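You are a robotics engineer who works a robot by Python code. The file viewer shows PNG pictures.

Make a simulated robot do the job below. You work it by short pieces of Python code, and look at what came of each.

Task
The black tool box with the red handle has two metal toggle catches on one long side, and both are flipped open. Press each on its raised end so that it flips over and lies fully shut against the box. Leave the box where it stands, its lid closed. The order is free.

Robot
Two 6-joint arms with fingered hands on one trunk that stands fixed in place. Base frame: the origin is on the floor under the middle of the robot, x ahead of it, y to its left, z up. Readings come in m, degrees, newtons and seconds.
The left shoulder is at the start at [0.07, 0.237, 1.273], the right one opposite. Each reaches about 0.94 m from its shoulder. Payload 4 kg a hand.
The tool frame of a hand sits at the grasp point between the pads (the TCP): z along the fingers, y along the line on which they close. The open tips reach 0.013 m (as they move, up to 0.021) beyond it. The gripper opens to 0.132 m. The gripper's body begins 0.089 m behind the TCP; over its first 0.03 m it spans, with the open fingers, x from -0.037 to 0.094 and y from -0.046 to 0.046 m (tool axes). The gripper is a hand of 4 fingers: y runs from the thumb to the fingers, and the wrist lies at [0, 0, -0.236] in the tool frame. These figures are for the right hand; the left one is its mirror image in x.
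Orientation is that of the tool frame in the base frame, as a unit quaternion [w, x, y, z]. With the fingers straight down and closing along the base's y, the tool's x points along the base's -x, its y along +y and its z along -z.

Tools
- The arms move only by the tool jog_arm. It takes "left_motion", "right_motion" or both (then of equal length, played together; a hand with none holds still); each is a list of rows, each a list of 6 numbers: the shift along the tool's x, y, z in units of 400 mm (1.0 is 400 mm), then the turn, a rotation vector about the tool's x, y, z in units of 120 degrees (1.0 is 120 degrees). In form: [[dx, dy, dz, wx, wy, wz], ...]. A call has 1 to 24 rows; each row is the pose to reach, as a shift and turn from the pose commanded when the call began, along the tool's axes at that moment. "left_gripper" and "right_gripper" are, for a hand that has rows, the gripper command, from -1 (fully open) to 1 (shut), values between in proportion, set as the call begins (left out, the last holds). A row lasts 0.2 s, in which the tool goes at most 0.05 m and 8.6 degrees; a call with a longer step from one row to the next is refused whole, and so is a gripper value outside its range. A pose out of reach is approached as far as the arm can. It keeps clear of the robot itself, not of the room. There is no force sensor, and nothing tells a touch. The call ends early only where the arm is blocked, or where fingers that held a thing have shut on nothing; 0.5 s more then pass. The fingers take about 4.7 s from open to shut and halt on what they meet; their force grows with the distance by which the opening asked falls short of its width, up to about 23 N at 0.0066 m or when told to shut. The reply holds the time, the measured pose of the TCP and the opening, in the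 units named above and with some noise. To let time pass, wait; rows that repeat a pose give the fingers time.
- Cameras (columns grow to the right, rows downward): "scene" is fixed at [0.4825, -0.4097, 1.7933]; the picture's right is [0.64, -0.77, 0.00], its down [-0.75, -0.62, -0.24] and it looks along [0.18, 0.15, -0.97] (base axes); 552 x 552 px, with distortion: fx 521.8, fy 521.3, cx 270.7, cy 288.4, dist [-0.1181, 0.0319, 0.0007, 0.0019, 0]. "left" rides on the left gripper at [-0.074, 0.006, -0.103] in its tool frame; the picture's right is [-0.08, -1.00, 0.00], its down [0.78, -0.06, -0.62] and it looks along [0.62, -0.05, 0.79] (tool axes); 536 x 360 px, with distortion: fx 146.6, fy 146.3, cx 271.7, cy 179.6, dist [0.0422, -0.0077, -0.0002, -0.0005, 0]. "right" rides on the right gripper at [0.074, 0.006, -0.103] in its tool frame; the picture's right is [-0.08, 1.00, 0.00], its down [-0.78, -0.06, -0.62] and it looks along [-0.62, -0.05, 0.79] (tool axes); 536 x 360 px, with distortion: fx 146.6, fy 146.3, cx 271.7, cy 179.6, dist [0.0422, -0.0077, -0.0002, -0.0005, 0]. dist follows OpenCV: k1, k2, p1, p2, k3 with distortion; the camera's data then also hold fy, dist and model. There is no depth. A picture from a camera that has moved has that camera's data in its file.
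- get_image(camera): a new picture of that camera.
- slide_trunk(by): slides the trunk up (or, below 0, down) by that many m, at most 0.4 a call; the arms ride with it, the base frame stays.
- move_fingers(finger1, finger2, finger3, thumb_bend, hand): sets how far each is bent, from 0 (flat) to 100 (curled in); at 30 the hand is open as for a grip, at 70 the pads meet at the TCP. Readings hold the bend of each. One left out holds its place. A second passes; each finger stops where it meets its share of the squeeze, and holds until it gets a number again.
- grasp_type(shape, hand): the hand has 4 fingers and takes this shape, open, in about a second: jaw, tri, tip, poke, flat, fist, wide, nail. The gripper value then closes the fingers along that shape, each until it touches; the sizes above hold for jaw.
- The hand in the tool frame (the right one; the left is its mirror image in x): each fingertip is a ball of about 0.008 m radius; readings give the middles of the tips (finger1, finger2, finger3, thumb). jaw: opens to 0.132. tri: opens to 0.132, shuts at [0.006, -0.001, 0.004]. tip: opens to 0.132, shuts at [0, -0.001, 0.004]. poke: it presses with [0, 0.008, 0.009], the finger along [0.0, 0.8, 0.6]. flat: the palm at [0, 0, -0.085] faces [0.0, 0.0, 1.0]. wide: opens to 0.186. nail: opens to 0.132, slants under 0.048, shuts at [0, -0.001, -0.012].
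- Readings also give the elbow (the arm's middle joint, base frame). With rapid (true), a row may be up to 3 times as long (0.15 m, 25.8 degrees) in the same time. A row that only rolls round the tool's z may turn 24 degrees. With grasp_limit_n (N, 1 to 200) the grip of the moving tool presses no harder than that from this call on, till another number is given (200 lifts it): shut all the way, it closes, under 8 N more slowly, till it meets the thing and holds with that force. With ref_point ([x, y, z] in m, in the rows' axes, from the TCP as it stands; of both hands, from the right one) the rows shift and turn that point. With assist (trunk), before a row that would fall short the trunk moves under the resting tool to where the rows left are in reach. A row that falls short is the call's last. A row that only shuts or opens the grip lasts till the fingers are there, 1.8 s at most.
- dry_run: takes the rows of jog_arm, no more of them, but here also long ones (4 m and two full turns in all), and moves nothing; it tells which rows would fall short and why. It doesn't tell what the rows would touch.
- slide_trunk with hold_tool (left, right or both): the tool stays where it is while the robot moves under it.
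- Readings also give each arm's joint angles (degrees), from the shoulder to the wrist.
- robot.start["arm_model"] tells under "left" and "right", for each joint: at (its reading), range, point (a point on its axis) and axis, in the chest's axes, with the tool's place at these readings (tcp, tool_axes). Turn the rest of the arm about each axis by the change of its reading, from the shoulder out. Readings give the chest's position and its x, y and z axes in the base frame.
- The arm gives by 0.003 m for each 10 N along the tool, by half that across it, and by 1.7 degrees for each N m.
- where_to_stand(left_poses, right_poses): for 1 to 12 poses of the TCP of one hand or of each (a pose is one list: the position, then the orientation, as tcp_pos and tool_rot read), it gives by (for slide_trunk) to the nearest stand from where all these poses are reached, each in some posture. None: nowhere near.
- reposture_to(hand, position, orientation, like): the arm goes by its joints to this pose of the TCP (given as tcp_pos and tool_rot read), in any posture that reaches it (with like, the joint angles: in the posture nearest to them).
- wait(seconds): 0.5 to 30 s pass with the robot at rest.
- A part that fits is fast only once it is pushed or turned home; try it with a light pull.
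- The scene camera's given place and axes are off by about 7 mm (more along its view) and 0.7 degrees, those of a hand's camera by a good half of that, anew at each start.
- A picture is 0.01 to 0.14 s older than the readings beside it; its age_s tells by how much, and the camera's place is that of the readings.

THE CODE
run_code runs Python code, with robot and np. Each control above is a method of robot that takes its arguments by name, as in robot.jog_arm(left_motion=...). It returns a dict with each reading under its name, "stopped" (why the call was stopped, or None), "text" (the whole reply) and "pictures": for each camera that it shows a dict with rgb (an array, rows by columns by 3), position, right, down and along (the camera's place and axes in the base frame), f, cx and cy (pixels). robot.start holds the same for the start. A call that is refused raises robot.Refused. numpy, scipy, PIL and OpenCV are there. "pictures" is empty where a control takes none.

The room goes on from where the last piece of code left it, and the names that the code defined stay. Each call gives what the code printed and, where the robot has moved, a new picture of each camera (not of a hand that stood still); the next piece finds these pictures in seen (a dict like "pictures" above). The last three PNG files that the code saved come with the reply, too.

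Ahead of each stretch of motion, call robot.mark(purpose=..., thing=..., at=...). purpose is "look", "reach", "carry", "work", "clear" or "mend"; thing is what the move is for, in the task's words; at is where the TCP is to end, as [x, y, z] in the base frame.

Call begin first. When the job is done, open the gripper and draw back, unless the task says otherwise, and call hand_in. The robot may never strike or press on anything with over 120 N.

Request:
begin()

```text
The code runs in /workdir/runs/start0.
t: 0.0
left_tcp_pos: [0.6986, 0.2371, 0.9621]
left_tool_rot: [0.0, 0.0, 1.0, 0.001]
left_opening: 0.1319
left_shape: jaw
left_bend: [30.0, 30.0, 30.0, 30.0]
left_fingertips: [[-0.0221, 0.0741, 0.0048], [0.0, 0.0741, 0.0059], [0.0232, 0.0737, 0.0049], [-0.0001, -0.0753, 0.0037]]
left_joint angles: [53.2, 0.0, 0.0, 61.7, 0.0, -114.9, 90.0]
left_elbow: [0.3788, 0.2377, 1.0837]
right_tcp_pos: [0.4219, -0.4349, 0.9024]
right_tool_rot: [-0.001, -0.001, 1.0, -0.001]
right_opening: 0.1319
right_shape: jaw
right_bend: [30.0, 30.0, 30.0, 30.0]
right_fingertips: [[0.0231, 0.0736, 0.0052], [-0.0005, 0.0739, 0.0045], [-0.0229, 0.0737, 0.005], [-0.0008, -0.0752, 0.0044]]
right_joint angles: [-0.5, 56.8, 0.0, 115.8, -120.8, 103.4, 111.9]
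right_elbow: [0.0999, -0.5362, 1.0791]
trunk travel left (down, up): [-0.755, 0.185]
chest position: [0.0009, -0.0002, 1.2727]
chest axes: [[1.0, 0.0004, -0.0003], [-0.0004, 1.0, 0.0001], [0.0003, -0.0001, 1.0]]
at 0 s; pictures: scene, right, left
```

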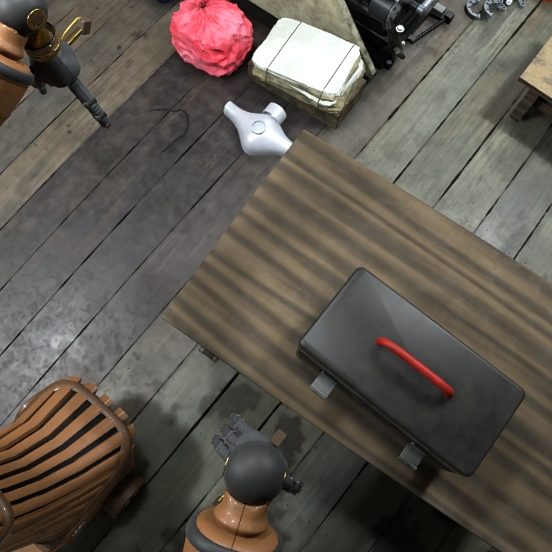

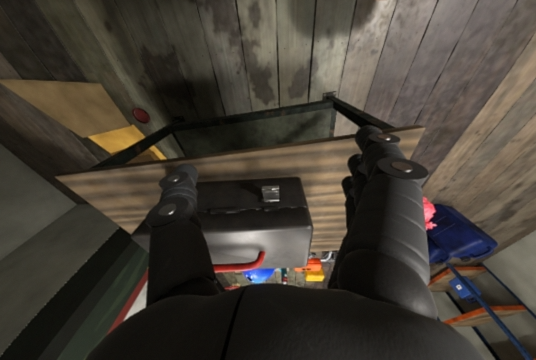

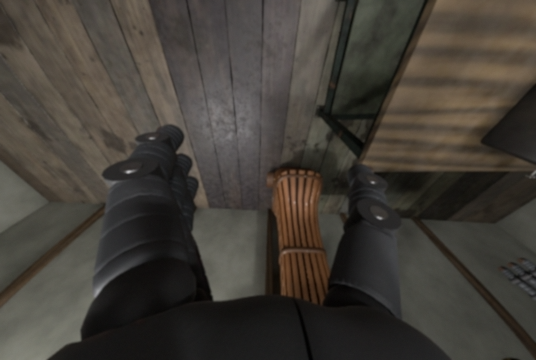

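```python
import cv2, PIL.Image as I
P=robot.start['pictures']
for k,v in P.items():
    print(k,{a:(b if a!='rgb' else b.shape) for a,b in v.items()})
print(robot.start.keys())
print(robot.start['arm_model'])
def crop(p,x0,y0,x1,y1,s,name):
    im=p['rgb'][y0:y1,x0:x1]
    im=cv2.resize(im,None,fx=s,fy=s,interpolation=cv2.INTER_CUBIC)
    I.fromarray(im).save(name)
crop(P['scene'],280,250,552,500,4,'a.png')
crop(P['right'],170,150,340,290,6,'b.png')
crop(P['scene'],290,350,440,490,7,'c.png')
```

```text
scene {'position': array([ 0.4825, -0.4097,  1.7933]), 'right': array([ 0.6355, -0.7721,  0.    ]), 'down': array([-0.7497, -0.617 , -0.2392]), 'along': array([ 0.1847,  0.152 , -0.971 ]), 'f': 521.8, 'cx': 270.7, 'cy': 288.4, 'fy': 521.3, 'dist': array([-0.1181,  0.0319,  0.0007,  0.0019,  0.    ]), 'model': 'radial', 'age_s': 0.043, 'rgb': (552, 552, 3)}
right {'position': array([ 0.3474, -0.4298,  1.0052]), 'right': array([ 7.560e-02,  9.971e-01, -5.000e-04]), 'down': array([ 0.7856, -0.0593,  0.6159]), 'along': array([ 0.6142, -0.047 , -0.7878]), 'f': 146.6, 'cx': 271.7, 'cy': 179.6, 'fy': 146.3, 'dist': array([ 0.0422, -0.0077, -0.0002, -0.0005,  0.    ]), 'model': 'radial', 'age_s': 0.021, 'rgb': (360, 536, 3)}
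left {'position': array([0.7727, 0.2437, 1.0648]), 'right': array([ 0.0786, -0.9969,  0.0012]), 'down': array([-0.7845, -0.0611,  0.6172]), 'along': array([-0.6152, -0.0494, -0.7869]), 'f': 146.6, 'cx': 271.7, 'cy': 179.6, 'fy': 146.3, 'dist': array([ 0.0422, -0.0077, -0.0002, -0.0005,  0.    ]), 'model': 'radial', 'age_s': 0.043, 'rgb': (360, 536, 3)}
dict_keys(['stopped', 'text', 't', 'left_tcp_pos', 'left_tool_rot', 'left_opening', 'left_shape', 'left_bend', 'left_fingertips', 'left_joint angles', 'left_elbow', 'right_tcp_pos', 'right_tool_rot', 'right_opening', 'right_shape', 'right_bend', 'right_fingertips', 'right_joint angles', 'right_elbow', 'trunk travel left (down, up)', 'chest position', 'chest axes', 'pictures', 'arm_model'])
{'left': {'at': [53.2, 0.01, 0.0, 61.73, 0.01, -114.94, 90.02], 'range': [[-66.0, 170.0], [-23.0, 147.0], [0.0, 0.0], [2.0, 144.0], [-164.0, 164.0], [-115.0, 115.0], [-172.0, 172.0]], 'point': [[0.0696, 0.1639, 0.0003], [0.0696, 0.2368, 0.0003], [0.1557, 0.2368, -0.0641], [0.3754, 0.2369, -0.1893], [0.4877, 0.2369, -0.1715], [0.6983, 0.2369, -0.0735], [0.6983, 0.2369, -0.1285]], 'axis': [[0.0, -1.0, 0.0001], [0.5987, 0.0001, 0.801], [0.0, 0.0, 0.0], [0.0002, -1.0, 0.0], [-0.9066, -0.0001, -0.4219], [0.0, -1.0, 0.0002], [-0.0003, 0.0002, 1.0]], 'slides': [False, False, False, False, False, False, False], 'tcp': [0.6983, 0.2369, -0.3098], 'tool_axes': [[-1.0, -0.0003, -0.0003], [-0.0003, 1.0, -0.0002], [0.0003, -0.0002, -1.0]]}, 'right': {'at': [-0.52, 56.76, 0.0, 115.8, -120.75, 103.35, 111.92], 'range': [[-66.0, 170.0], [-23.0, 147.0], [0.0, 0.0], [2.0, 144.0], [-164.0, 164.0], [-115.0, 115.0], [-172.0, 172.0]], 'point': [[0.0696, -0.1637, 0.0003], [0.0696, -0.2366, 0.0003], [0.0691, -0.3266, -0.0586], [0.0991, -0.5364, -0.1964], [0.2112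, -0.5202, -0.1867], [0.4208, -0.4356, -0.1332], [0.4208, -0.4356, -0.1882]], 'axis': [[0.0, -1.0, 0.0001], [-1.0, 0.0, 0.0088], [0.0, 0.0, 0.0], [0.0074, -0.5481, 0.8364], [0.9024, 0.364, 0.2306], [-0.374, 0.9274, -0.0004], [-0.0002, -0.0005, -1.0]], 'slides': [False, False, False, False, False, False, False], 'tcp': [0.4208, -0.4357, -0.3695], 'tool_axes': [[-1.0, -0.0008, 0.0002], [-0.0008, 1.0, -0.0005], [-0.0002, -0.0005, -1.0]]}}
at 0 s; pictures: a.png, b.png, c.png
```

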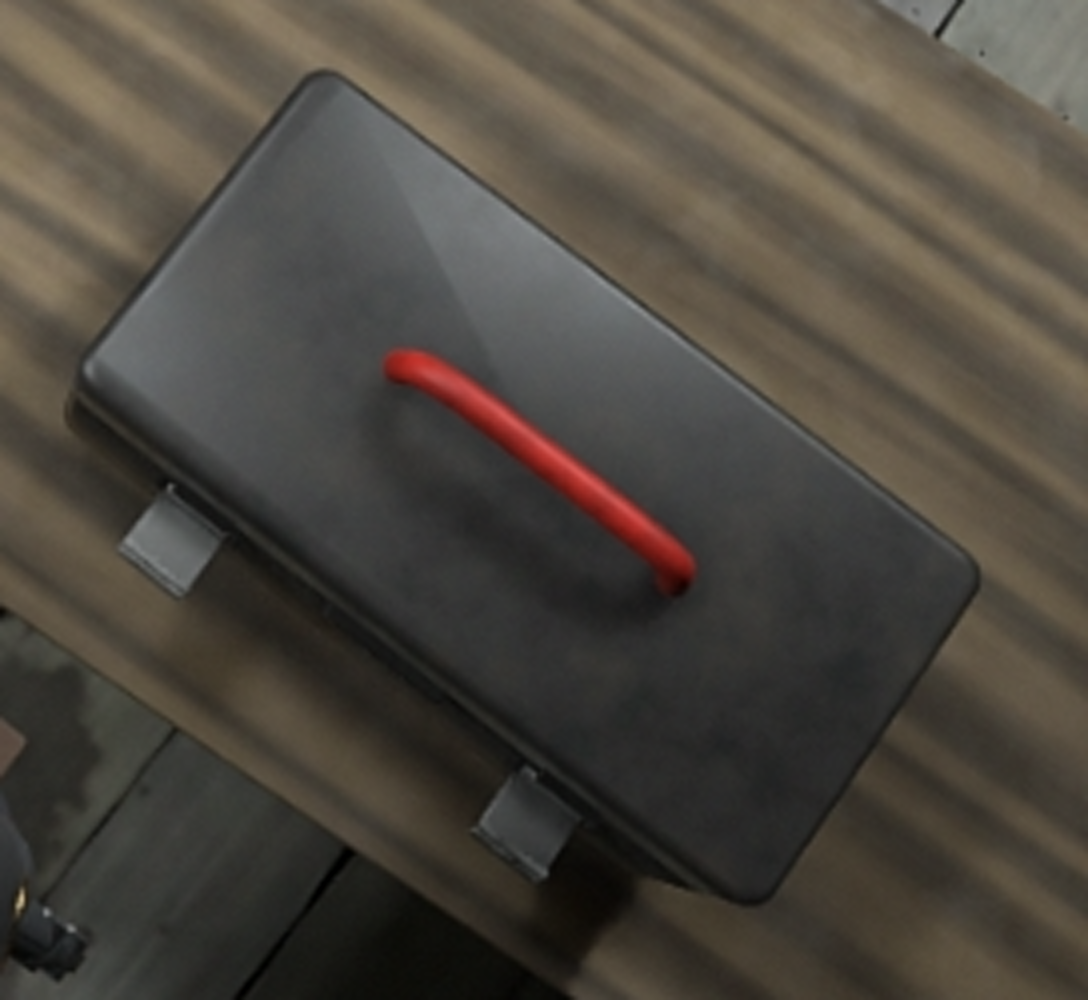

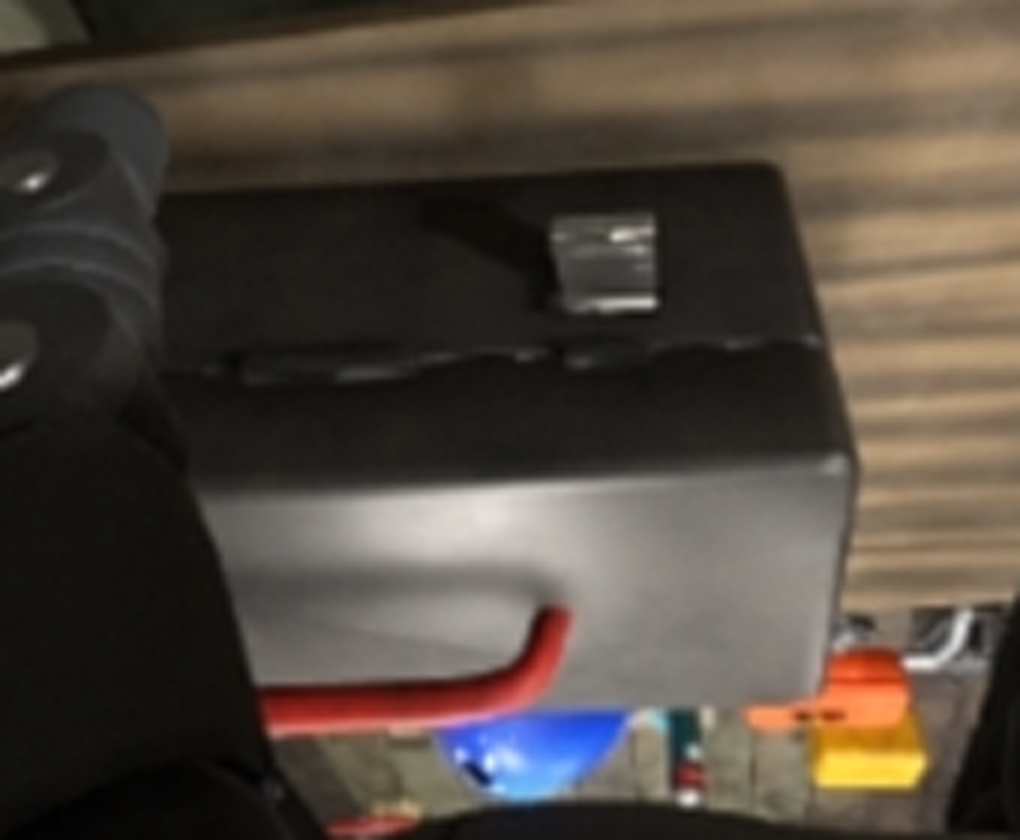

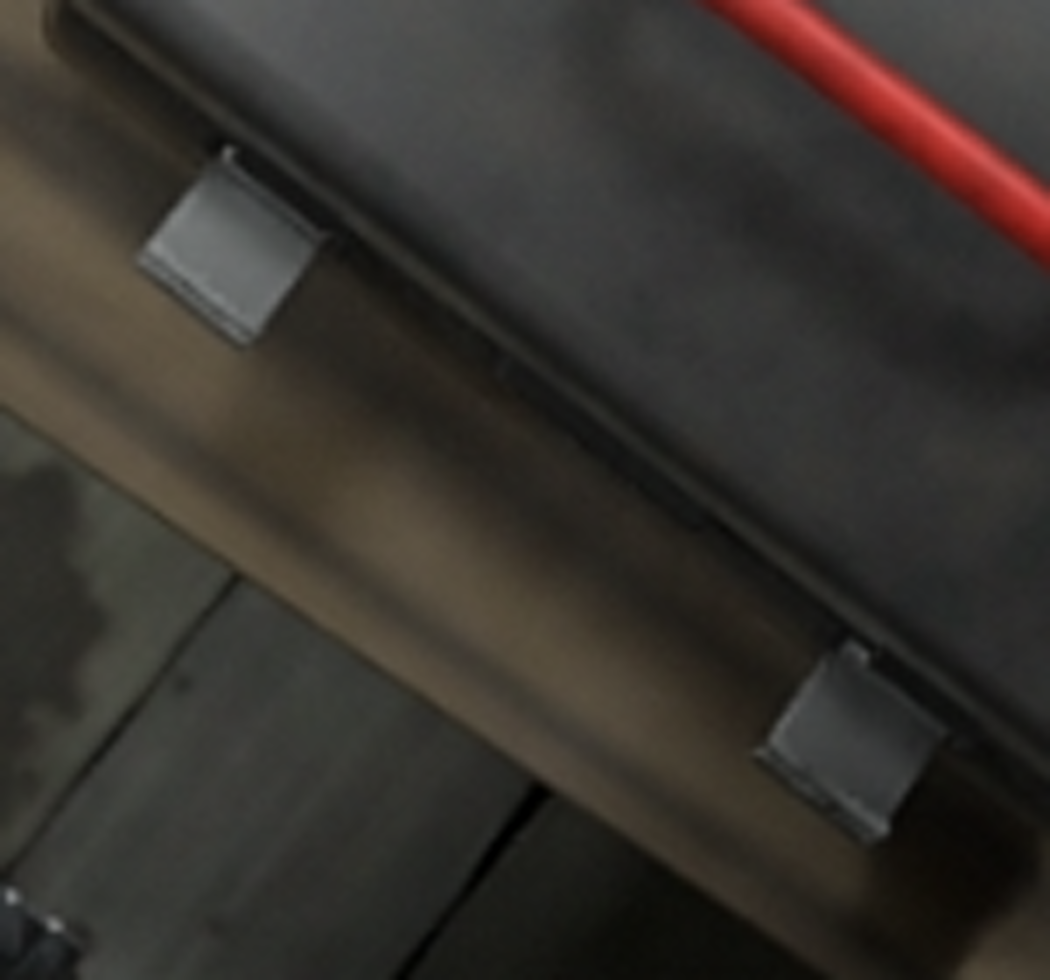

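```python
from scipy.spatial.transform import Rotation as Rot
def K(p): return np.array([[p['f'],0,p['cx']],[0,p['fy'],p['cy']],[0,0,1.]])
def Rc(p): return np.stack([p['right'],p['down'],p['along']],1)
def ray(p,u,v):
    x=cv2.undistortPointsIter(np.array([[[u,v]]],float),K(p),np.array(p['dist']),None,None,(3,100,1e-9))[0,0]
    d=Rc(p)@np.array([x[0],x[1],1]); return np.array(p['position']),d/np.linalg.norm(d)
def proj(p,X):
    X=np.atleast_2d(X); Y=(X-p['position'])@Rc(p)
    return cv2.projectPoints(Y,np.zeros(3),np.zeros(3),K(p),np.array(p['dist']))[0][:,0]
def tri(*obs):
    A=np.zeros((3,3));b=np.zeros(3);rs=[ray(*o) for o in obs]
    for o,d in rs:
        M=np.eye(3)-np.outer(d,d);A+=M;b+=M@o
    X=np.linalg.solve(A,b)
    return X.round(4),[round(float(np.linalg.norm(np.cross(X-o,d))),4) for o,d in rs]
def onz(p,u,v,z):
    o,d=ray(p,u,v);return o+d*(z-o[2])/d[2]
def avg(cam,n=8):
    ims=[];
    for i in range(n):
        r=robot.get_image(camera=cam);p=r['pictures'][cam];ims.append(p['rgb'].astype(float))
    q=dict(p);q['rgb']=np.mean(ims,0).round().astype(np.uint8);return q
S=avg('scene');R=avg('right');L=avg('left')
def crop(p,x0,y0,x1,y1,s,name,g=1.0,flip=False):
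    im=p['rgb'][y0:y1,x0:x1]
    im=cv2.resize(im,None,fx=s,fy=s,interpolation=cv2.INTER_CUBIC)
    im=(255*(im/255.)**g).astype(np.uint8)
    if flip: im=im[::-1,::-1]
    I.fromarray(im).save(name)
c=lambda x,y:(290+(x+.5)/7-.5,350+(y+.5)/7-.5)
b=lambda x,y:(170+(x+.5)/6-.5,150+(y+.5)/6-.5)
a=lambda x,y:(280+(x+.5)/4-.5,250+(y+.5)/4-.5)
print('tip L',tri((S,*c(137,262)),(R,*b(655,217))))
print('tip R',tri((S,*c(245,348)),(R,*b(553,220))))
print('in L',tri((S,*c(228,152)),(R,*b(657,305))))
print('in R',tri((S,*c(328,236)),(R,*b(562,308))))
print('lid corner',tri((S,*a(90,372)),(R,*b(838,463))))
print('handle foot',tri((S,*a(398,372)),(R,*b(555,608))))
print('table corner',tri((S,163,316),(R,426,126)))
print('table corner',tri((S,163,316),(L,360,171)))
crop(R,245,170,325,240,13,'a.png',0.6,True)
crop(L,456,70,536,200,8,'b.png',0.6,True)
crop(S,290,340,360,410,14,'c.png',0.6)
```

```text
tip L (array([ 0.5751, -0.4316,  0.7387]), [0.0012, 0.0012])
tip R (array([ 0.5759, -0.4716,  0.7359]), [0.0002, 0.0002])
in L (array([ 0.6149, -0.4325,  0.7485]), [0.0008, 0.0008])
in R (array([ 0.6142, -0.4707,  0.748 ]), [0.0007, 0.0007])
lid corner (array([ 0.6242, -0.3702,  0.8203]), [0.0008, 0.0008])
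handle foot (array([ 0.7154, -0.4818,  0.8227]), [0.0002, 0.0002])
table corner (array([ 0.4952, -0.0837,  0.6506]), [0.0024, 0.0024])
table corner (array([ 0.5001, -0.0841,  0.6412]), [0.0032, 0.0032])
at 0 s; pictures: a.png, b.png, c.png
```

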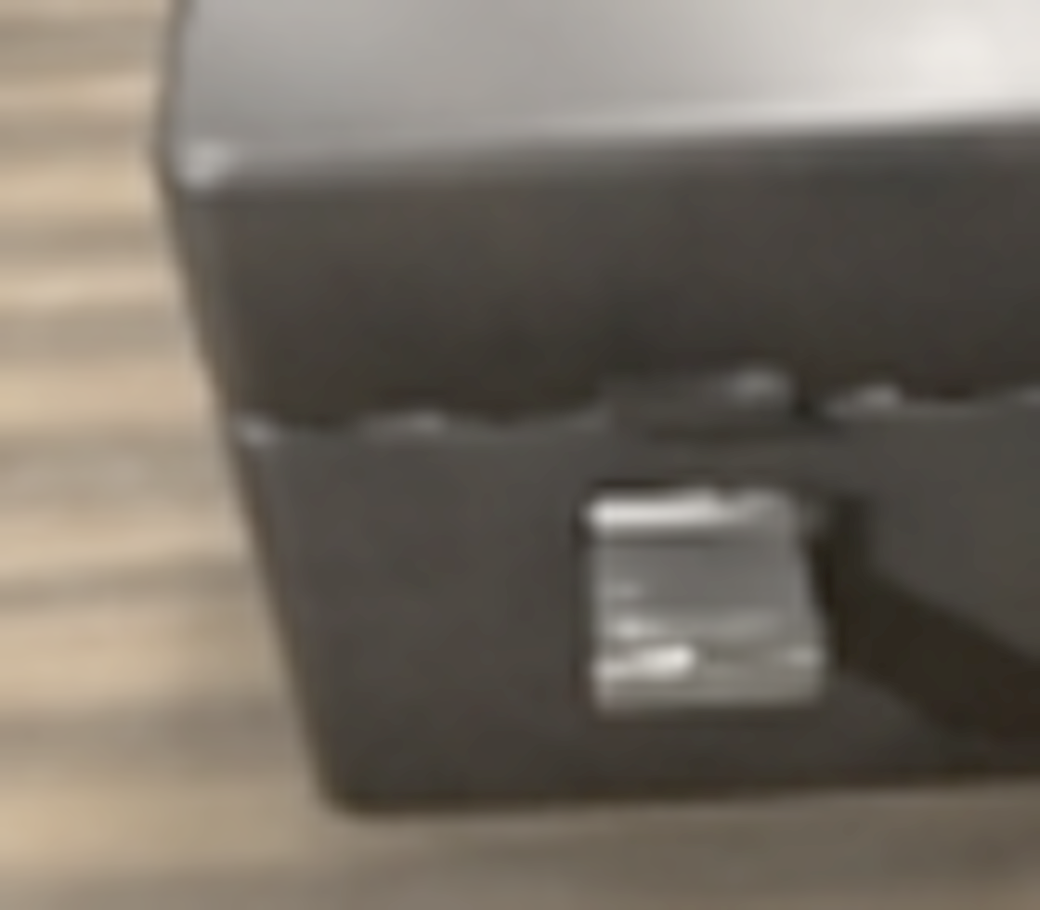

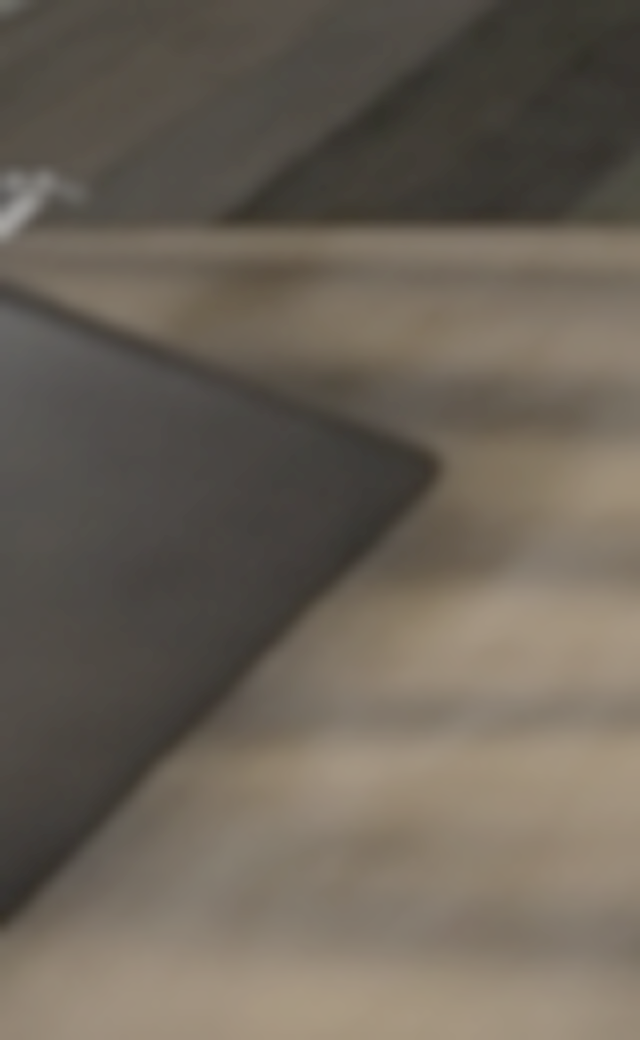

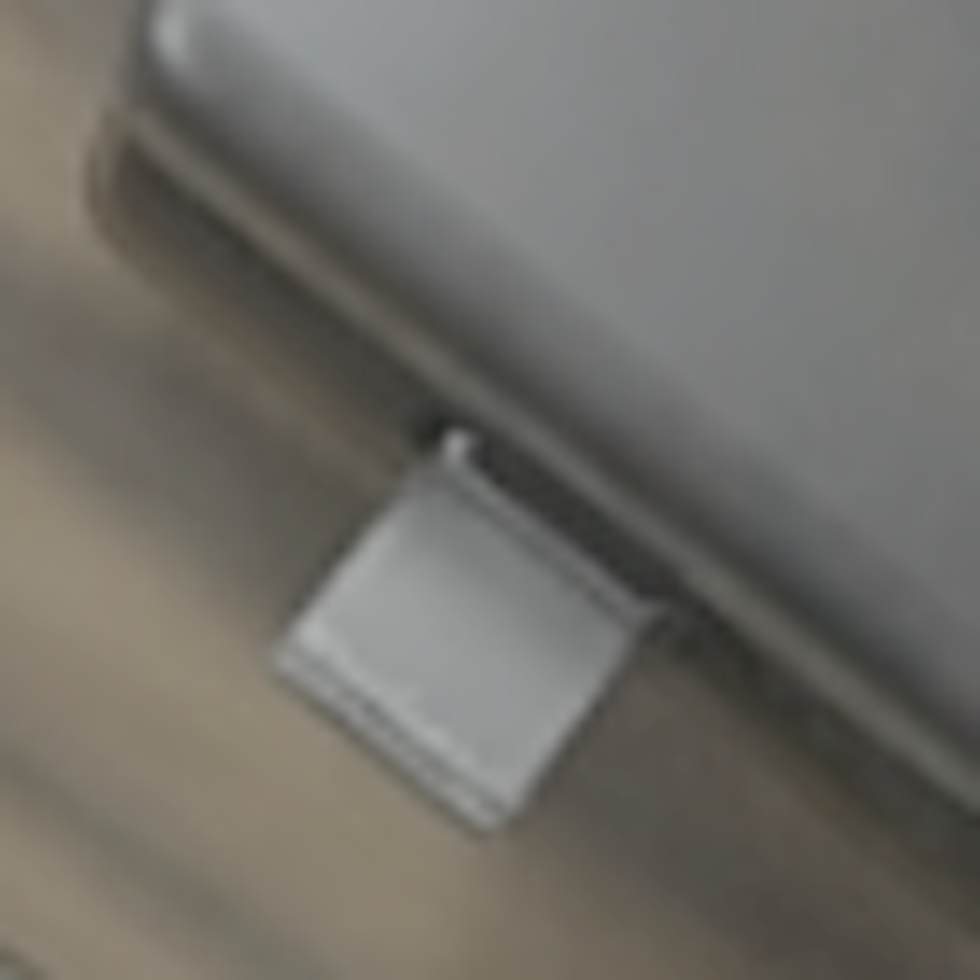

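```python
def onx(p,u,v,x):
    o,d=ray(p,u,v);return (o+d*(x-o[0])/d[0]).round(4)
f=lambda x,y:(325-(x+.5)/13-.5,240-(y+.5)/13-.5)
for n,(x,y) in dict(seam=(520,420),keeptop=(700,380),keepbot=(700,435),keepL=(605,410),keepR=(795,410),hinge=(700,510),lidtop=(700,140),bottom=(700,795)).items():
    print(n,onx(R,*f(x,y),0.62),onx(R,*f(x,y),0.614))
for y in (495,535,625,660,705):
    print(y,[onx(R,*f(700,y),x) for x in (0.575,0.58,0.585)])
for n,(x,y) in dict(tL=(757,755),tR=(878,842),iL=(850,645),iR=(948,735),atL=(137,262),atR=(245,348),aiL=(228,152),aiR=(328,236)).items():
    print(n,onz(S,*c(x,y),0.745).round(4))
for q in [(75,372),(325,62),(988,570),(757,912)]:
    print(onz(S,*a(*q),0.82).round(4))
for q in [(163,316),(305,129),(490,552),(552,283)]:
    print(onz(S,*q,0.648).round(4))
crop(S,380,420,450,490,14,'c.png',0.6)
crop(R,255,178,290,218,26,'a.png',0.7,True)
```

```text
seam [ 0.62   -0.4197  0.7668] [ 0.614  -0.4199  0.7721]
keeptop [ 0.62   -0.4532  0.7742] [ 0.614  -0.4527  0.7793]
keepbot [ 0.62   -0.4533  0.7609] [ 0.614  -0.4528  0.7663]
keepL [ 0.62   -0.4355  0.7682] [ 0.614  -0.4354  0.7734]
keepR [ 0.62   -0.4711  0.7659] [ 0.614  -0.4702  0.7711]
hinge [ 0.62   -0.4534  0.7414] [ 0.614  -0.4529  0.7472]
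lidtop [ 0.62   -0.4529  0.8241] [ 0.614  -0.4523  0.8281]
bottom [ 0.62   -0.454   0.6488] [ 0.614  -0.4535  0.6566]
495 [array([ 0.575 , -0.4495,  0.7883]), array([ 0.58  , -0.4499,  0.7835]), array([ 0.585 , -0.4503,  0.7788])]
535 [array([ 0.575 , -0.4495,  0.7792]), array([ 0.58  , -0.45  ,  0.7742]), array([ 0.585 , -0.4504,  0.7692])]
625 [array([ 0.575 , -0.4497,  0.757 ]), array([ 0.58  , -0.4501,  0.7515]), array([ 0.585 , -0.4506,  0.7461])]
660 [array([ 0.575 , -0.4497,  0.7477]), array([ 0.58  , -0.4502,  0.742 ]), array([ 0.585 , -0.4506,  0.7364])]
705 [array([ 0.575 , -0.4498,  0.7351]), array([ 0.58  , -0.4503,  0.7292]), array([ 0.585 , -0.4507,  0.7232])]
tL [ 0.5769 -0.652   0.745 ]
tR [ 0.5793 -0.6929  0.745 ]
iL [ 0.6173 -0.6545  0.745 ]
iR [ 0.6149 -0.691   0.745 ]
atL [ 0.5746 -0.4327  0.745 ]
atR [ 0.5751 -0.4713  0.745 ]
aiL [ 0.6154 -0.4334  0.745 ]
aiR [ 0.6147 -0.4702  0.745 ]
[ 0.6197 -0.364   0.82  ]
[ 0.8154 -0.3632  0.82  ]
[ 0.8184 -0.7574  0.82  ]
[ 0.6227 -0.759   0.82  ]
[ 0.4974 -0.0842  0.648 ]
[ 1.0684 -0.0372  0.648 ]
[ 0.5523 -0.9465  0.648 ]
[ 1.1285 -0.7296  0.648 ]
at 0 s; pictures: c.png, a.png
```

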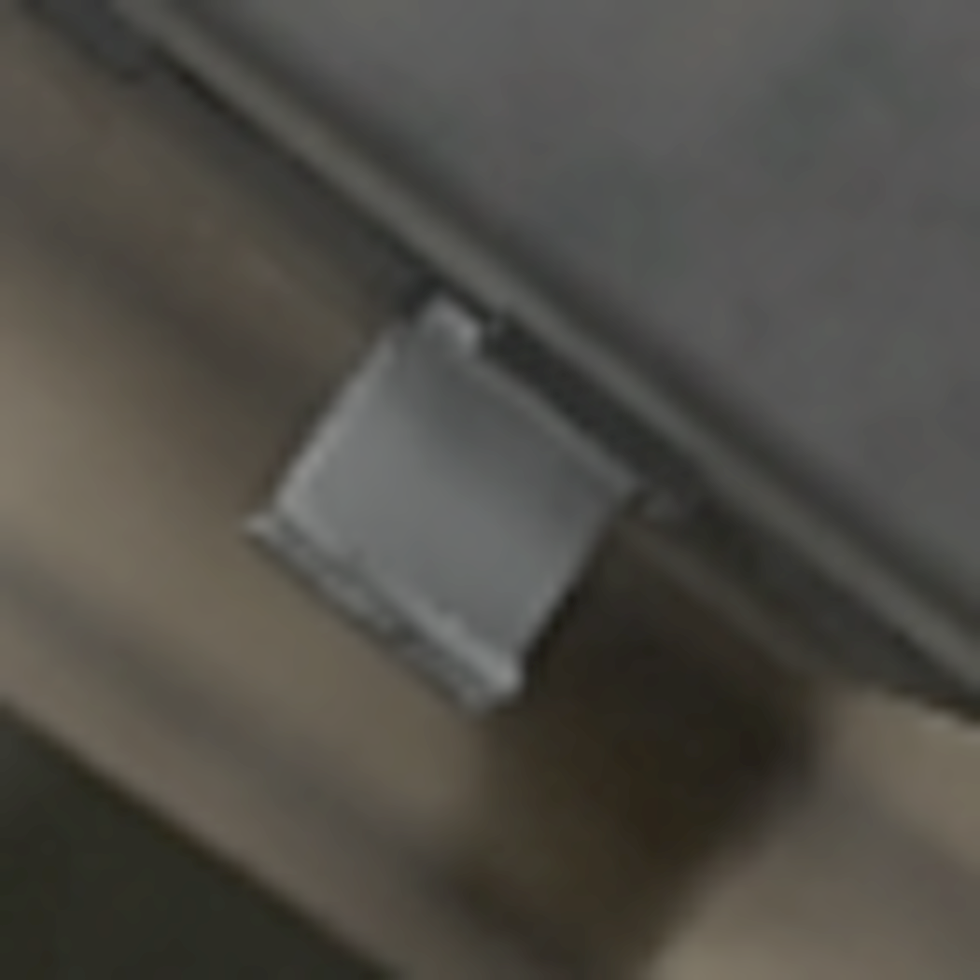

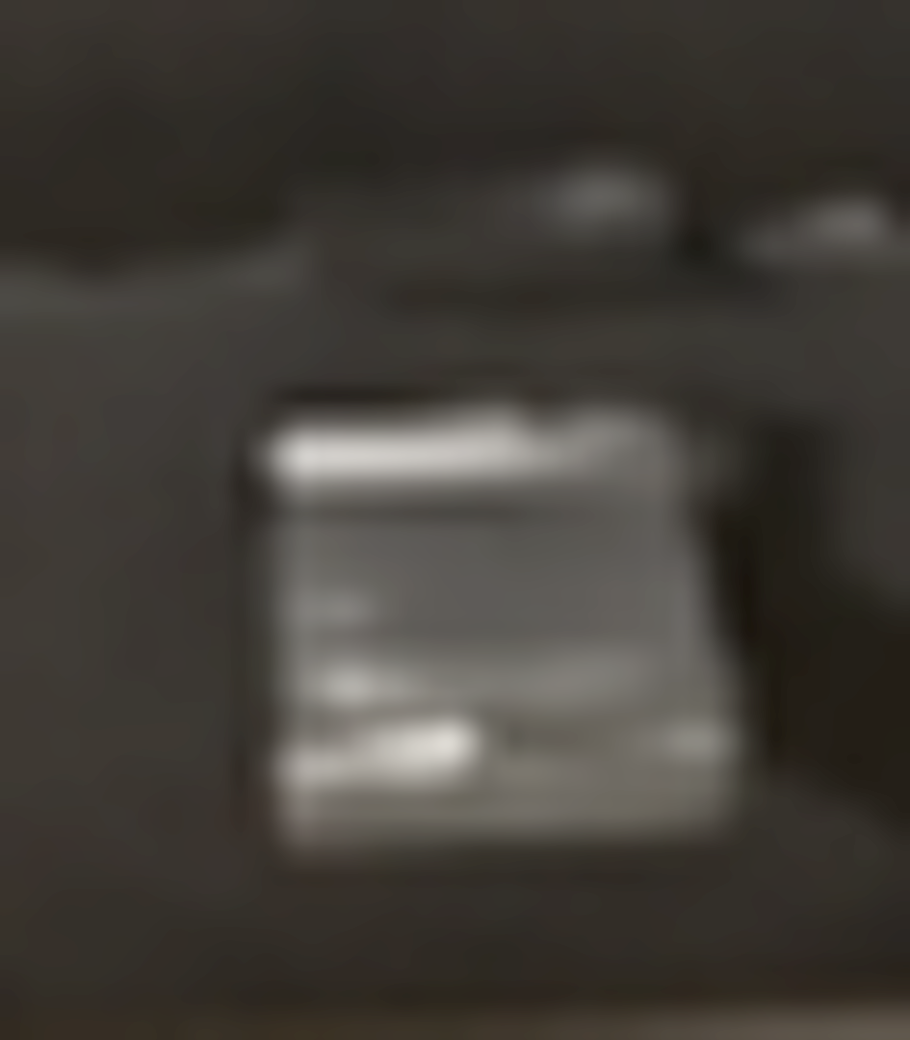

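```python
robot.mark(purpose="reach",thing="left toggle catch of the tool box",at=[0.54,-0.452,0.76])
r=robot.grasp_type(shape="poke",hand="right")
print(r['text'])
S1=avg('scene',4);R1=avg('right',4);L1=avg('left',4)
crop(S1,190,390,330,530,7,'a.png',0.7)
crop(L1,466,230,536,330,10,'b.png',0.6,True)
```

```text
t: 1.6
left_tcp_pos: [0.6986, 0.2371, 0.9621]
left_tool_rot: [0.0, 0.0, 1.0, 0.001]
left_opening: 0.1319
left_shape: jaw
left_bend: [30.0, 30.0, 30.0, 30.0]
left_fingertips: [[-0.0221, 0.0741, 0.0048], [0.0, 0.0741, 0.0059], [0.0232, 0.0737, 0.0049], [-0.0001, -0.0753, 0.0037]]
left_joint angles: [53.2, 0.0, 0.0, 61.7, 0.0, -114.9, 90.0]
left_elbow: [0.3788, 0.2377, 1.0837]
right_tcp_pos: [0.4219, -0.4349, 0.9024]
right_tool_rot: [0.0, -0.001, 1.0, -0.001]
right_opening: 0.0001
right_shape: poke
right_bend: [81.0, 79.0, 81.0, 88.0]
right_fingertips: [[0.0232, 0.0101, -0.0316], [0.0005, 0.0119, -0.0296], [-0.0235, 0.0099, -0.0317], [-0.0005, 0.0016, 0.0028]]
right_joint angles: [-0.5, 56.8, 0.0, 115.8, -120.7, 103.4, 111.9]
right_elbow: [0.0999, -0.5362, 1.0791]
trunk travel left (down, up): [-0.755, 0.185]
chest position: [0.0009, -0.0002, 1.2727]
chest axes: [[1.0, 0.0004, -0.0003], [-0.0004, 1.0, 0.0001], [0.0003, -0.0001, 1.0]]
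at 2 s; pictures: scene, right, a.png, b.png
```

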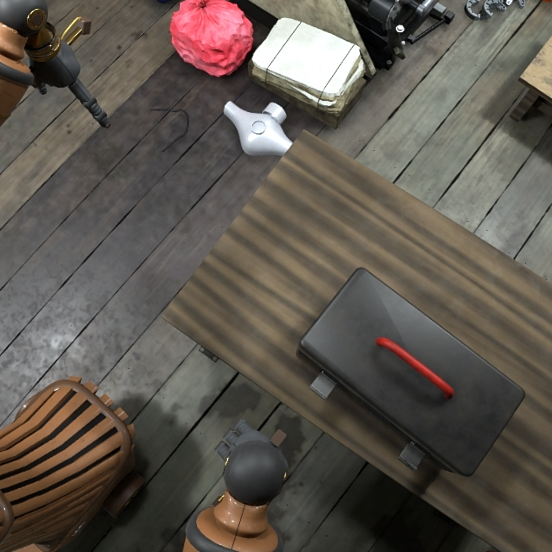

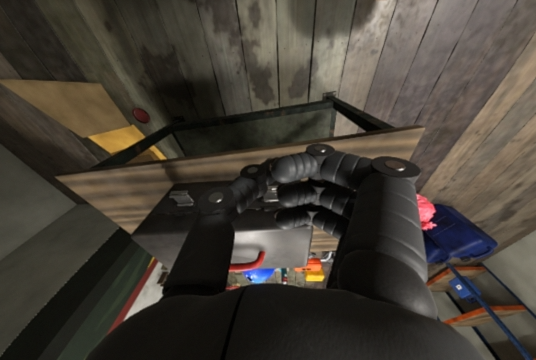

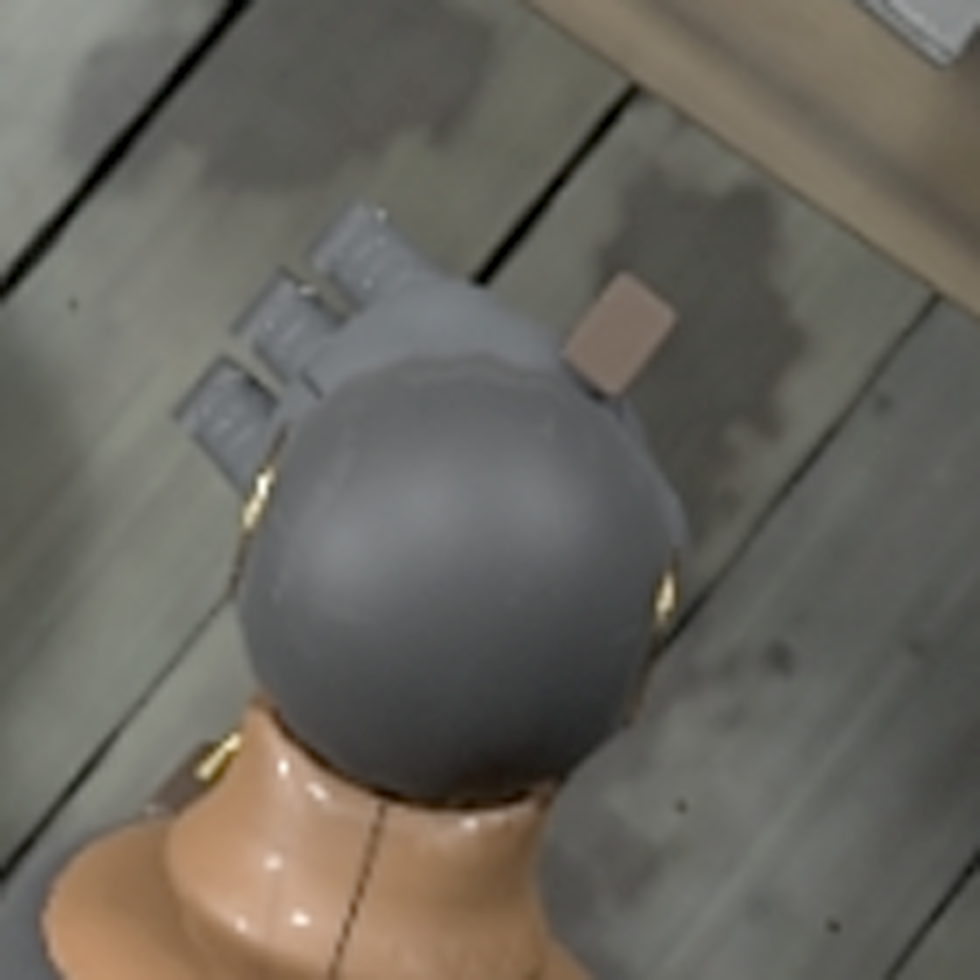

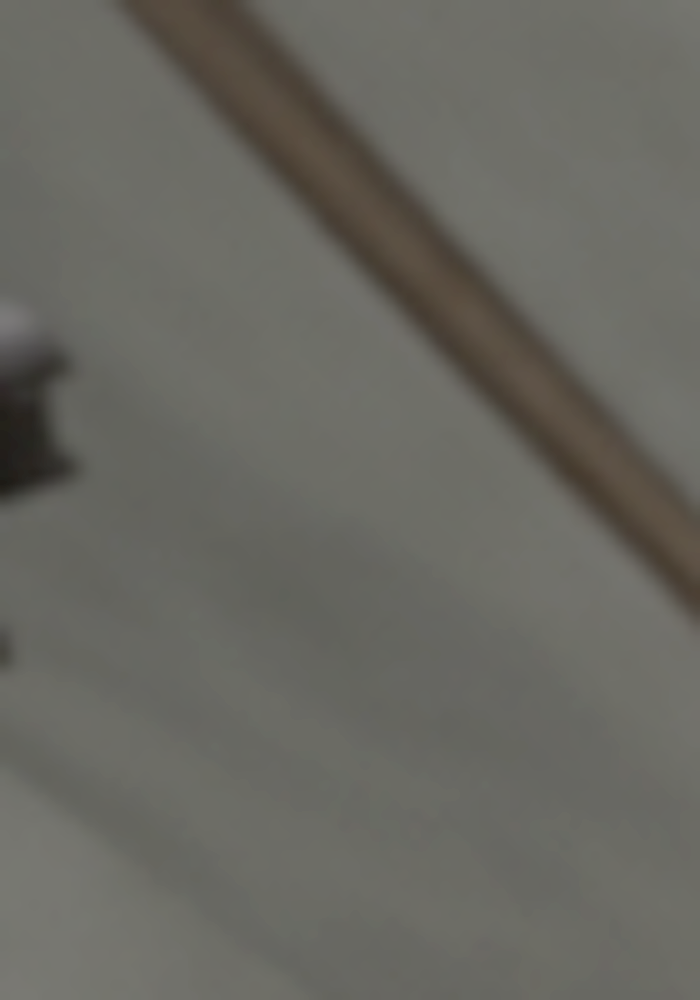

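```python
R1=avg('right',10)
crop(R1,155,175,215,225,17,'a.png',0.6,True)
crop(R1,170,120,440,300,4,'b.png',0.6)
# hand geometry in tool frame
def Rq(q): return Rot.from_quat([q[1],q[2],q[3],q[0]])
Rt=Rq(r['right_tool_rot']).as_matrix();pt=np.array(r['right_tcp_pos'])
def intool(u,v,x):
    o,d=ray(R1,u,v);o=Rt.T@(o-pt);d=Rt.T@d
    return (o+d*(x-o[0])/d[0]).round(4)
print('f1 pip',intool(396,166,0.033),'dip',intool(320,149,0.031))
print('thumb j',intool(216,198,0.011),intool(252,170,0.009))
print(proj(R1,pt+Rt@np.array([0,0.0016,0.0028])))
```

```text
f1 pip [ 0.033   0.0586 -0.0453] dip [ 0.031   0.0318 -0.0192]
thumb j [ 0.011  -0.035  -0.0367] [ 0.009  -0.0159 -0.0046]
[[274.19455814 172.450429  ]]
at 2 s; pictures: a.png, b.png
```

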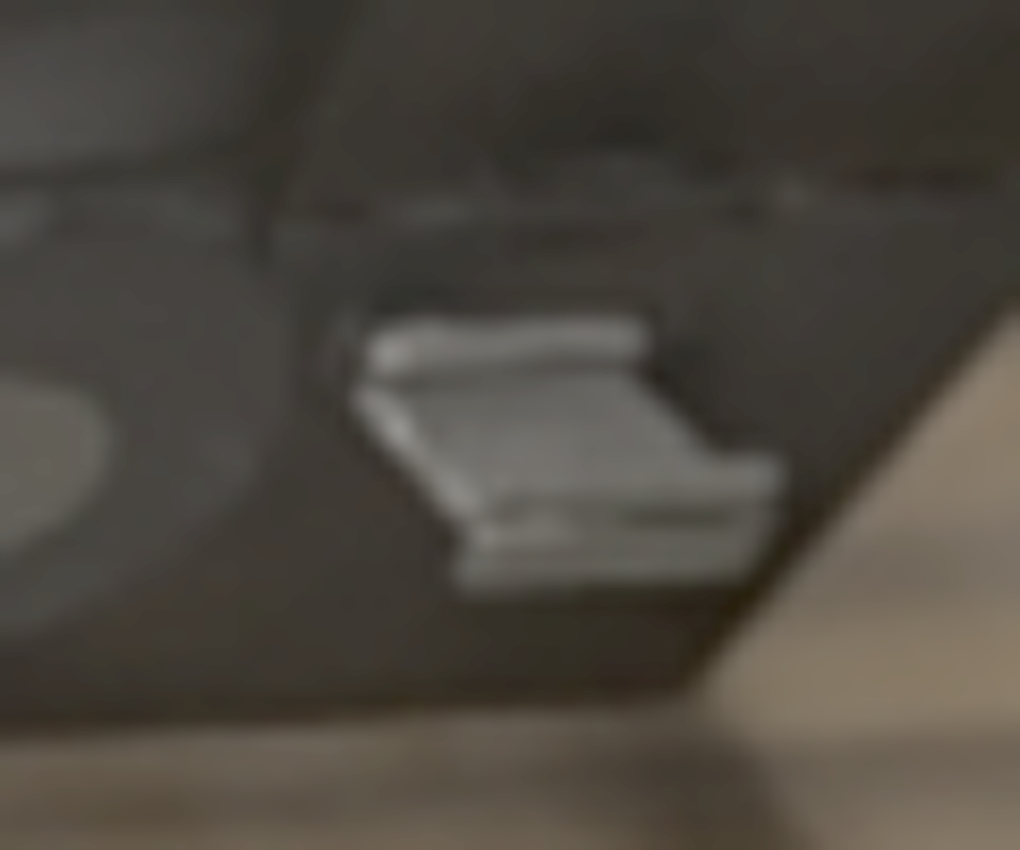

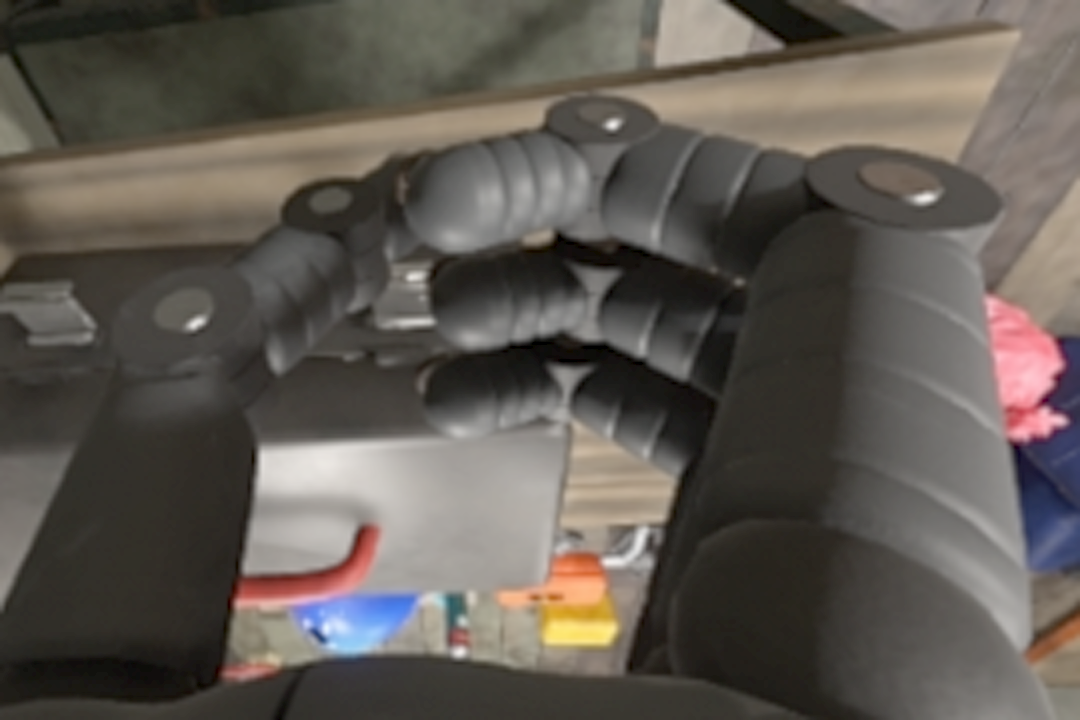

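```python
from scipy.optimize import least_squares
from scipy.spatial.transform import Slerp
M=robot.start['arm_model']['right']
def fk(q,cz=1.2727):
    Rr=np.eye(3);t=np.zeros(3);pts=[]
    for i in range(7):
        p=np.array(M['point'][i]);ax=np.array(M['axis'][i]);pts.append(Rr@p+t)
        if np.linalg.norm(ax)<.5: continue
        Ri=Rot.from_rotvec(ax/np.linalg.norm(ax)*np.radians(q[i]-M['at'][i])).as_matrix()
        t=Rr@(p-Ri@p)+t;Rr=Rr@Ri
    ch=np.array([0.0009,0,cz])
    return Rr@np.array(M['tcp'])+t+ch,Rr@np.array(M['tool_axes']).T,np.array(pts)+ch
def ik(p,Rm,q0,cz=1.2727):
    idx=[0,1,3,4,5,6];rg=np.array(M['range'])[idx]
    def full(x): q=np.zeros(7);q[idx]=x;return q
    def res(x):
        pp,RR,_=fk(full(x),cz);return np.r_[(pp-p),0.3*Rot.from_matrix(RR@Rm.T).as_rotvec()]
    s=least_squares(res,np.clip(np.array(q0)[idx],rg[:,0]+.01,rg[:,1]-.01),bounds=(rg[:,0],rg[:,1]),xtol=1e-10,ftol=1e-12,gtol=1e-12)
    return full(s.x),np.linalg.norm(s.fun)
R0=np.diag([-1.,1,-1])
def ori(alpha,yaw=0,roll=0):
    return Rot.from_euler('z',yaw,degrees=True).as_matrix()@Rot.from_euler('y',-(90-alpha),degrees=True).as_matrix()@R0@Rot.from_euler('z',roll,degrees=True).as_matrix()
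def sim(ws,cz=1.2727,q=None,n=8,pr=False):
    q=np.array(r['right_joint angles']) if q is None else q
    p,Rm,_=fk(q,cz)
    for (p1,R1_) in ws:
        sl=Slerp([0,1],Rot.from_matrix([Rm,R1_]));mx=0;me=0
        for s in np.linspace(0,1,n+1)[1:]:
            q2,e=ik(p+(np.array(p1)-p)*s,sl(s).as_matrix(),q,cz);mx=max(mx,abs(q2-q).max());q=q2;me=max(me,e)
        p=np.array(p1);Rm=R1_
        print('  ',p,q.round(0),'maxstep',round(mx),'err',round(me,4),'elb',fk(q,cz)[2][3].round(2))
for cz in (1.2727,1.15):
  for al,yA,yB in [(25,0,0),(30,0,-15),(20,-10,-20)]:
    print(cz,al,yA,yB)
    sim([([.55,-.452,.72],ori(al,yA)),([.59,-.452,.72],ori(al,yA)),([.6,-.452,.78],ori(al,yA)),([.55,-.672,.72],ori(al,yB)),([.59,-.672,.72],ori(al,yB)),([.6,-.672,.78],ori(al,yB))],cz)
```

```text
1.2727 25 0 0
   [ 0.55  -0.452  0.72 ] [ -14.   30.    0.   82. -112.    6.   51.] maxstep 45 err 0.0 elb [ 0.03 -0.41  0.96]
   [ 0.59  -0.452  0.72 ] [  -7.   27.    0.   77. -110.    9.   47.] maxstep 1 err 0.0 elb [ 0.06 -0.4   0.95]
   [ 0.6   -0.452  0.78 ] [  -9.   32.    0.   88. -143.   14.   85.] maxstep 7 err 0.0 elb [ 0.06 -0.43  0.97]
   [ 0.55  -0.672  0.72 ] [  6.  42.   0.  38. -38.  34. -19.] maxstep 25 err 0.0 elb [ 0.13 -0.48  1.01]
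   [ 0.59  -0.672  0.72 ] [ 20.  39.   0.  23. -45.  39. -22.] maxstep 3 err 0.0 elb [ 0.19 -0.46  1.02]
   [ 0.6   -0.672  0.78 ] [  7.  45.   0.  47. -52.  29.  -1.] maxstep 5 err 0.0 elb [ 0.13 -0.49  1.03]
1.2727 30 0 -15
   [ 0.55  -0.452  0.72 ] [ -14.   31.    0.   85. -138.   13.   79.] maxstep 18 err 0.0 elb [ 0.03 -0.42  0.97]
   [ 0.59  -0.452  0.72 ] [  -6.   28.    0.   79. -133.   15.   70.] maxstep 1 err 0.0 elb [ 0.07 -0.41  0.96]
   [ 0.6   -0.452  0.78 ] [  -8.   33.    0.   90. -146.   22.   89.] maxstep 3 err 0.0 elb [ 0.06 -0.43  0.97]
   [ 0.55  -0.672  0.72 ] [ -3.  42.   0.  57. -71.   9.  25.] maxstep 20 err 0.0 elb [ 0.09 -0.48  1.01]
   [ 0.59  -0.672  0.72 ] [  7.  39.   0.  49. -76.  12.  24.] maxstep 1 err 0.0 elb [ 0.13 -0.46  1.  ]
   [ 0.6   -0.672  0.78 ] [   2.   45.    0.   63. -114.   13.   70.] maxstep 7 err 0.0 elb [ 0.11 -0.49  1.02]
1.2727 20 -10 -20
   [ 0.55  -0.452  0.72 ] [-14.  24.   0.  82. -70.  -6.   7.] maxstep 103 err 0.026 elb [ 0.02 -0.38  0.95]
   [ 0.59  -0.452  0.72 ] [ -7.  22.   0.  77. -55.  -5. -10.] maxstep 2 err 0.0 elb [ 0.06 -0.37  0.94]
   [ 0.6   -0.452  0.78 ] [ -9.  26.   0.  88. -16. -13. -45.] maxstep 11 err 0.0 elb [ 0.05 -0.4   0.95]
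   [ 0.55  -0.672  0.72 ] [  -2.   38.    0.   54. -159.  -11.  112.] maxstep 33 err 0.0 elb [ 0.09 -0.46  0.99]
   [ 0.59  -0.672  0.72 ] [   5.   35.    0.   49. -164.   -9.  113.] maxstep 3 err 0.0092 elb [ 0.13 -0.44  0.98]
   [ 0.6   -0.672  0.78 ] [   1.   41.    0.   61. -106.   -1.   60.] maxstep 46 err 0.0074 elb [ 0.1  -0.47  1.  ]
1.15 25 0 0
   [ 0.55  -0.452  0.72 ] [ -21.   46.    0.  104. -164.   17.  121.] maxstep 15 err 0.0097 elb [ 0.01 -0.49  0.91]
   [ 0.59  -0.452  0.72 ] [ -13.   41.    0.  100. -157.   20.  109.] maxstep 2 err 0.0071 elb [ 0.04 -0.47  0.88]
   [ 0.6   -0.452  0.78 ] [ -13.   48.    0.  107. -159.   26.  119.] maxstep 1 err 0.0 elb [ 0.05 -0.5   0.91]
   [ 0.55  -0.672  0.72 ] [-15.  60.   0.  71. -31.  17.  -1.] maxstep 46 err 0.0 elb [ 0.05 -0.55  0.97]
   [ 0.59  -0.672  0.72 ] [ -4.  54.   0.  64. -54.  21.  15.] maxstep 4 err 0.0 elb [ 0.09 -0.53  0.94]
   [ 0.6   -0.672  0.78 ] [ -7.  62.   0.  72. -60.  18.  30.] maxstep 2 err 0.0 elb [ 0.08 -0.55  0.98]
1.15 30 0 -15
   [ 0.55  -0.452  0.72 ] [ -21.   48.    0.  107. -163.   24.  122.] maxstep 13 err 0.0 elb [ 0.01 -0.5   0.91]
   [ 0.59  -0.452  0.72 ] [ -12.   42.    0.  101. -153.   27.  106.] maxstep 2 err 0.0 elb [ 0.05 -0.48  0.88]
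   [ 0.6   -0.452  0.78 ] [ -11.   49.    0.  108. -153.   33.  114.] maxstep 1 err 0.0 elb [ 0.06 -0.51  0.91]
   [ 0.55  -0.672  0.72 ] [ -18.   61.    0.   82. -155.   11.  132.] maxstep 5 err 0.0 elb [ 0.05 -0.55  0.98]
   [ 0.59  -0.672  0.72 ] [  -7.   54.    0.   76. -134.   16.  102.] maxstep 5 err 0.0 elb [ 0.08 -0.53  0.94]
   [ 0.6   -0.672  0.78 ] [  -9.   63.    0.   83. -139.   20.  116.] maxstep 2 err 0.0 elb [ 0.08 -0.55  0.98]
1.15 20 -10 -20
   [ 0.55  -0.452  0.72 ] [ -16.   42.    0.   99. -164.   16.  120.] maxstep 15 err 0.0563 elb [ 0.03 -0.47  0.88]
   [ 0.59  -0.452  0.72 ] [ -11.   37.    0.   96. -164.   18.  115.] maxstep 1 err 0.0541 elb [ 0.05 -0.45  0.86]
   [ 0.6   -0.452  0.78 ] [  -9.   44.    0.  105. -164.   29.  122.] maxstep 1 err 0.0415 elb [ 0.06 -0.48  0.89]
   [ 0.55  -0.672  0.72 ] [ -12.   54.    0.   75. -164.    3.  135.] maxstep 4 err 0.0443 elb [ 0.06 -0.53  0.94]
   [ 0.59  -0.672  0.72 ] [  -6.   50.    0.   73. -164.    6.  129.] maxstep 1 err 0.0321 elb [ 0.08 -0.51  0.92]
   [ 0.6   -0.672  0.78 ] [  -7.   57.    0.   81. -164.   14.  136.] maxstep 1 err 0.0183 elb [ 0.08 -0.54  0.95]
at 2 s; pictures: none, as the robot has not moved
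```

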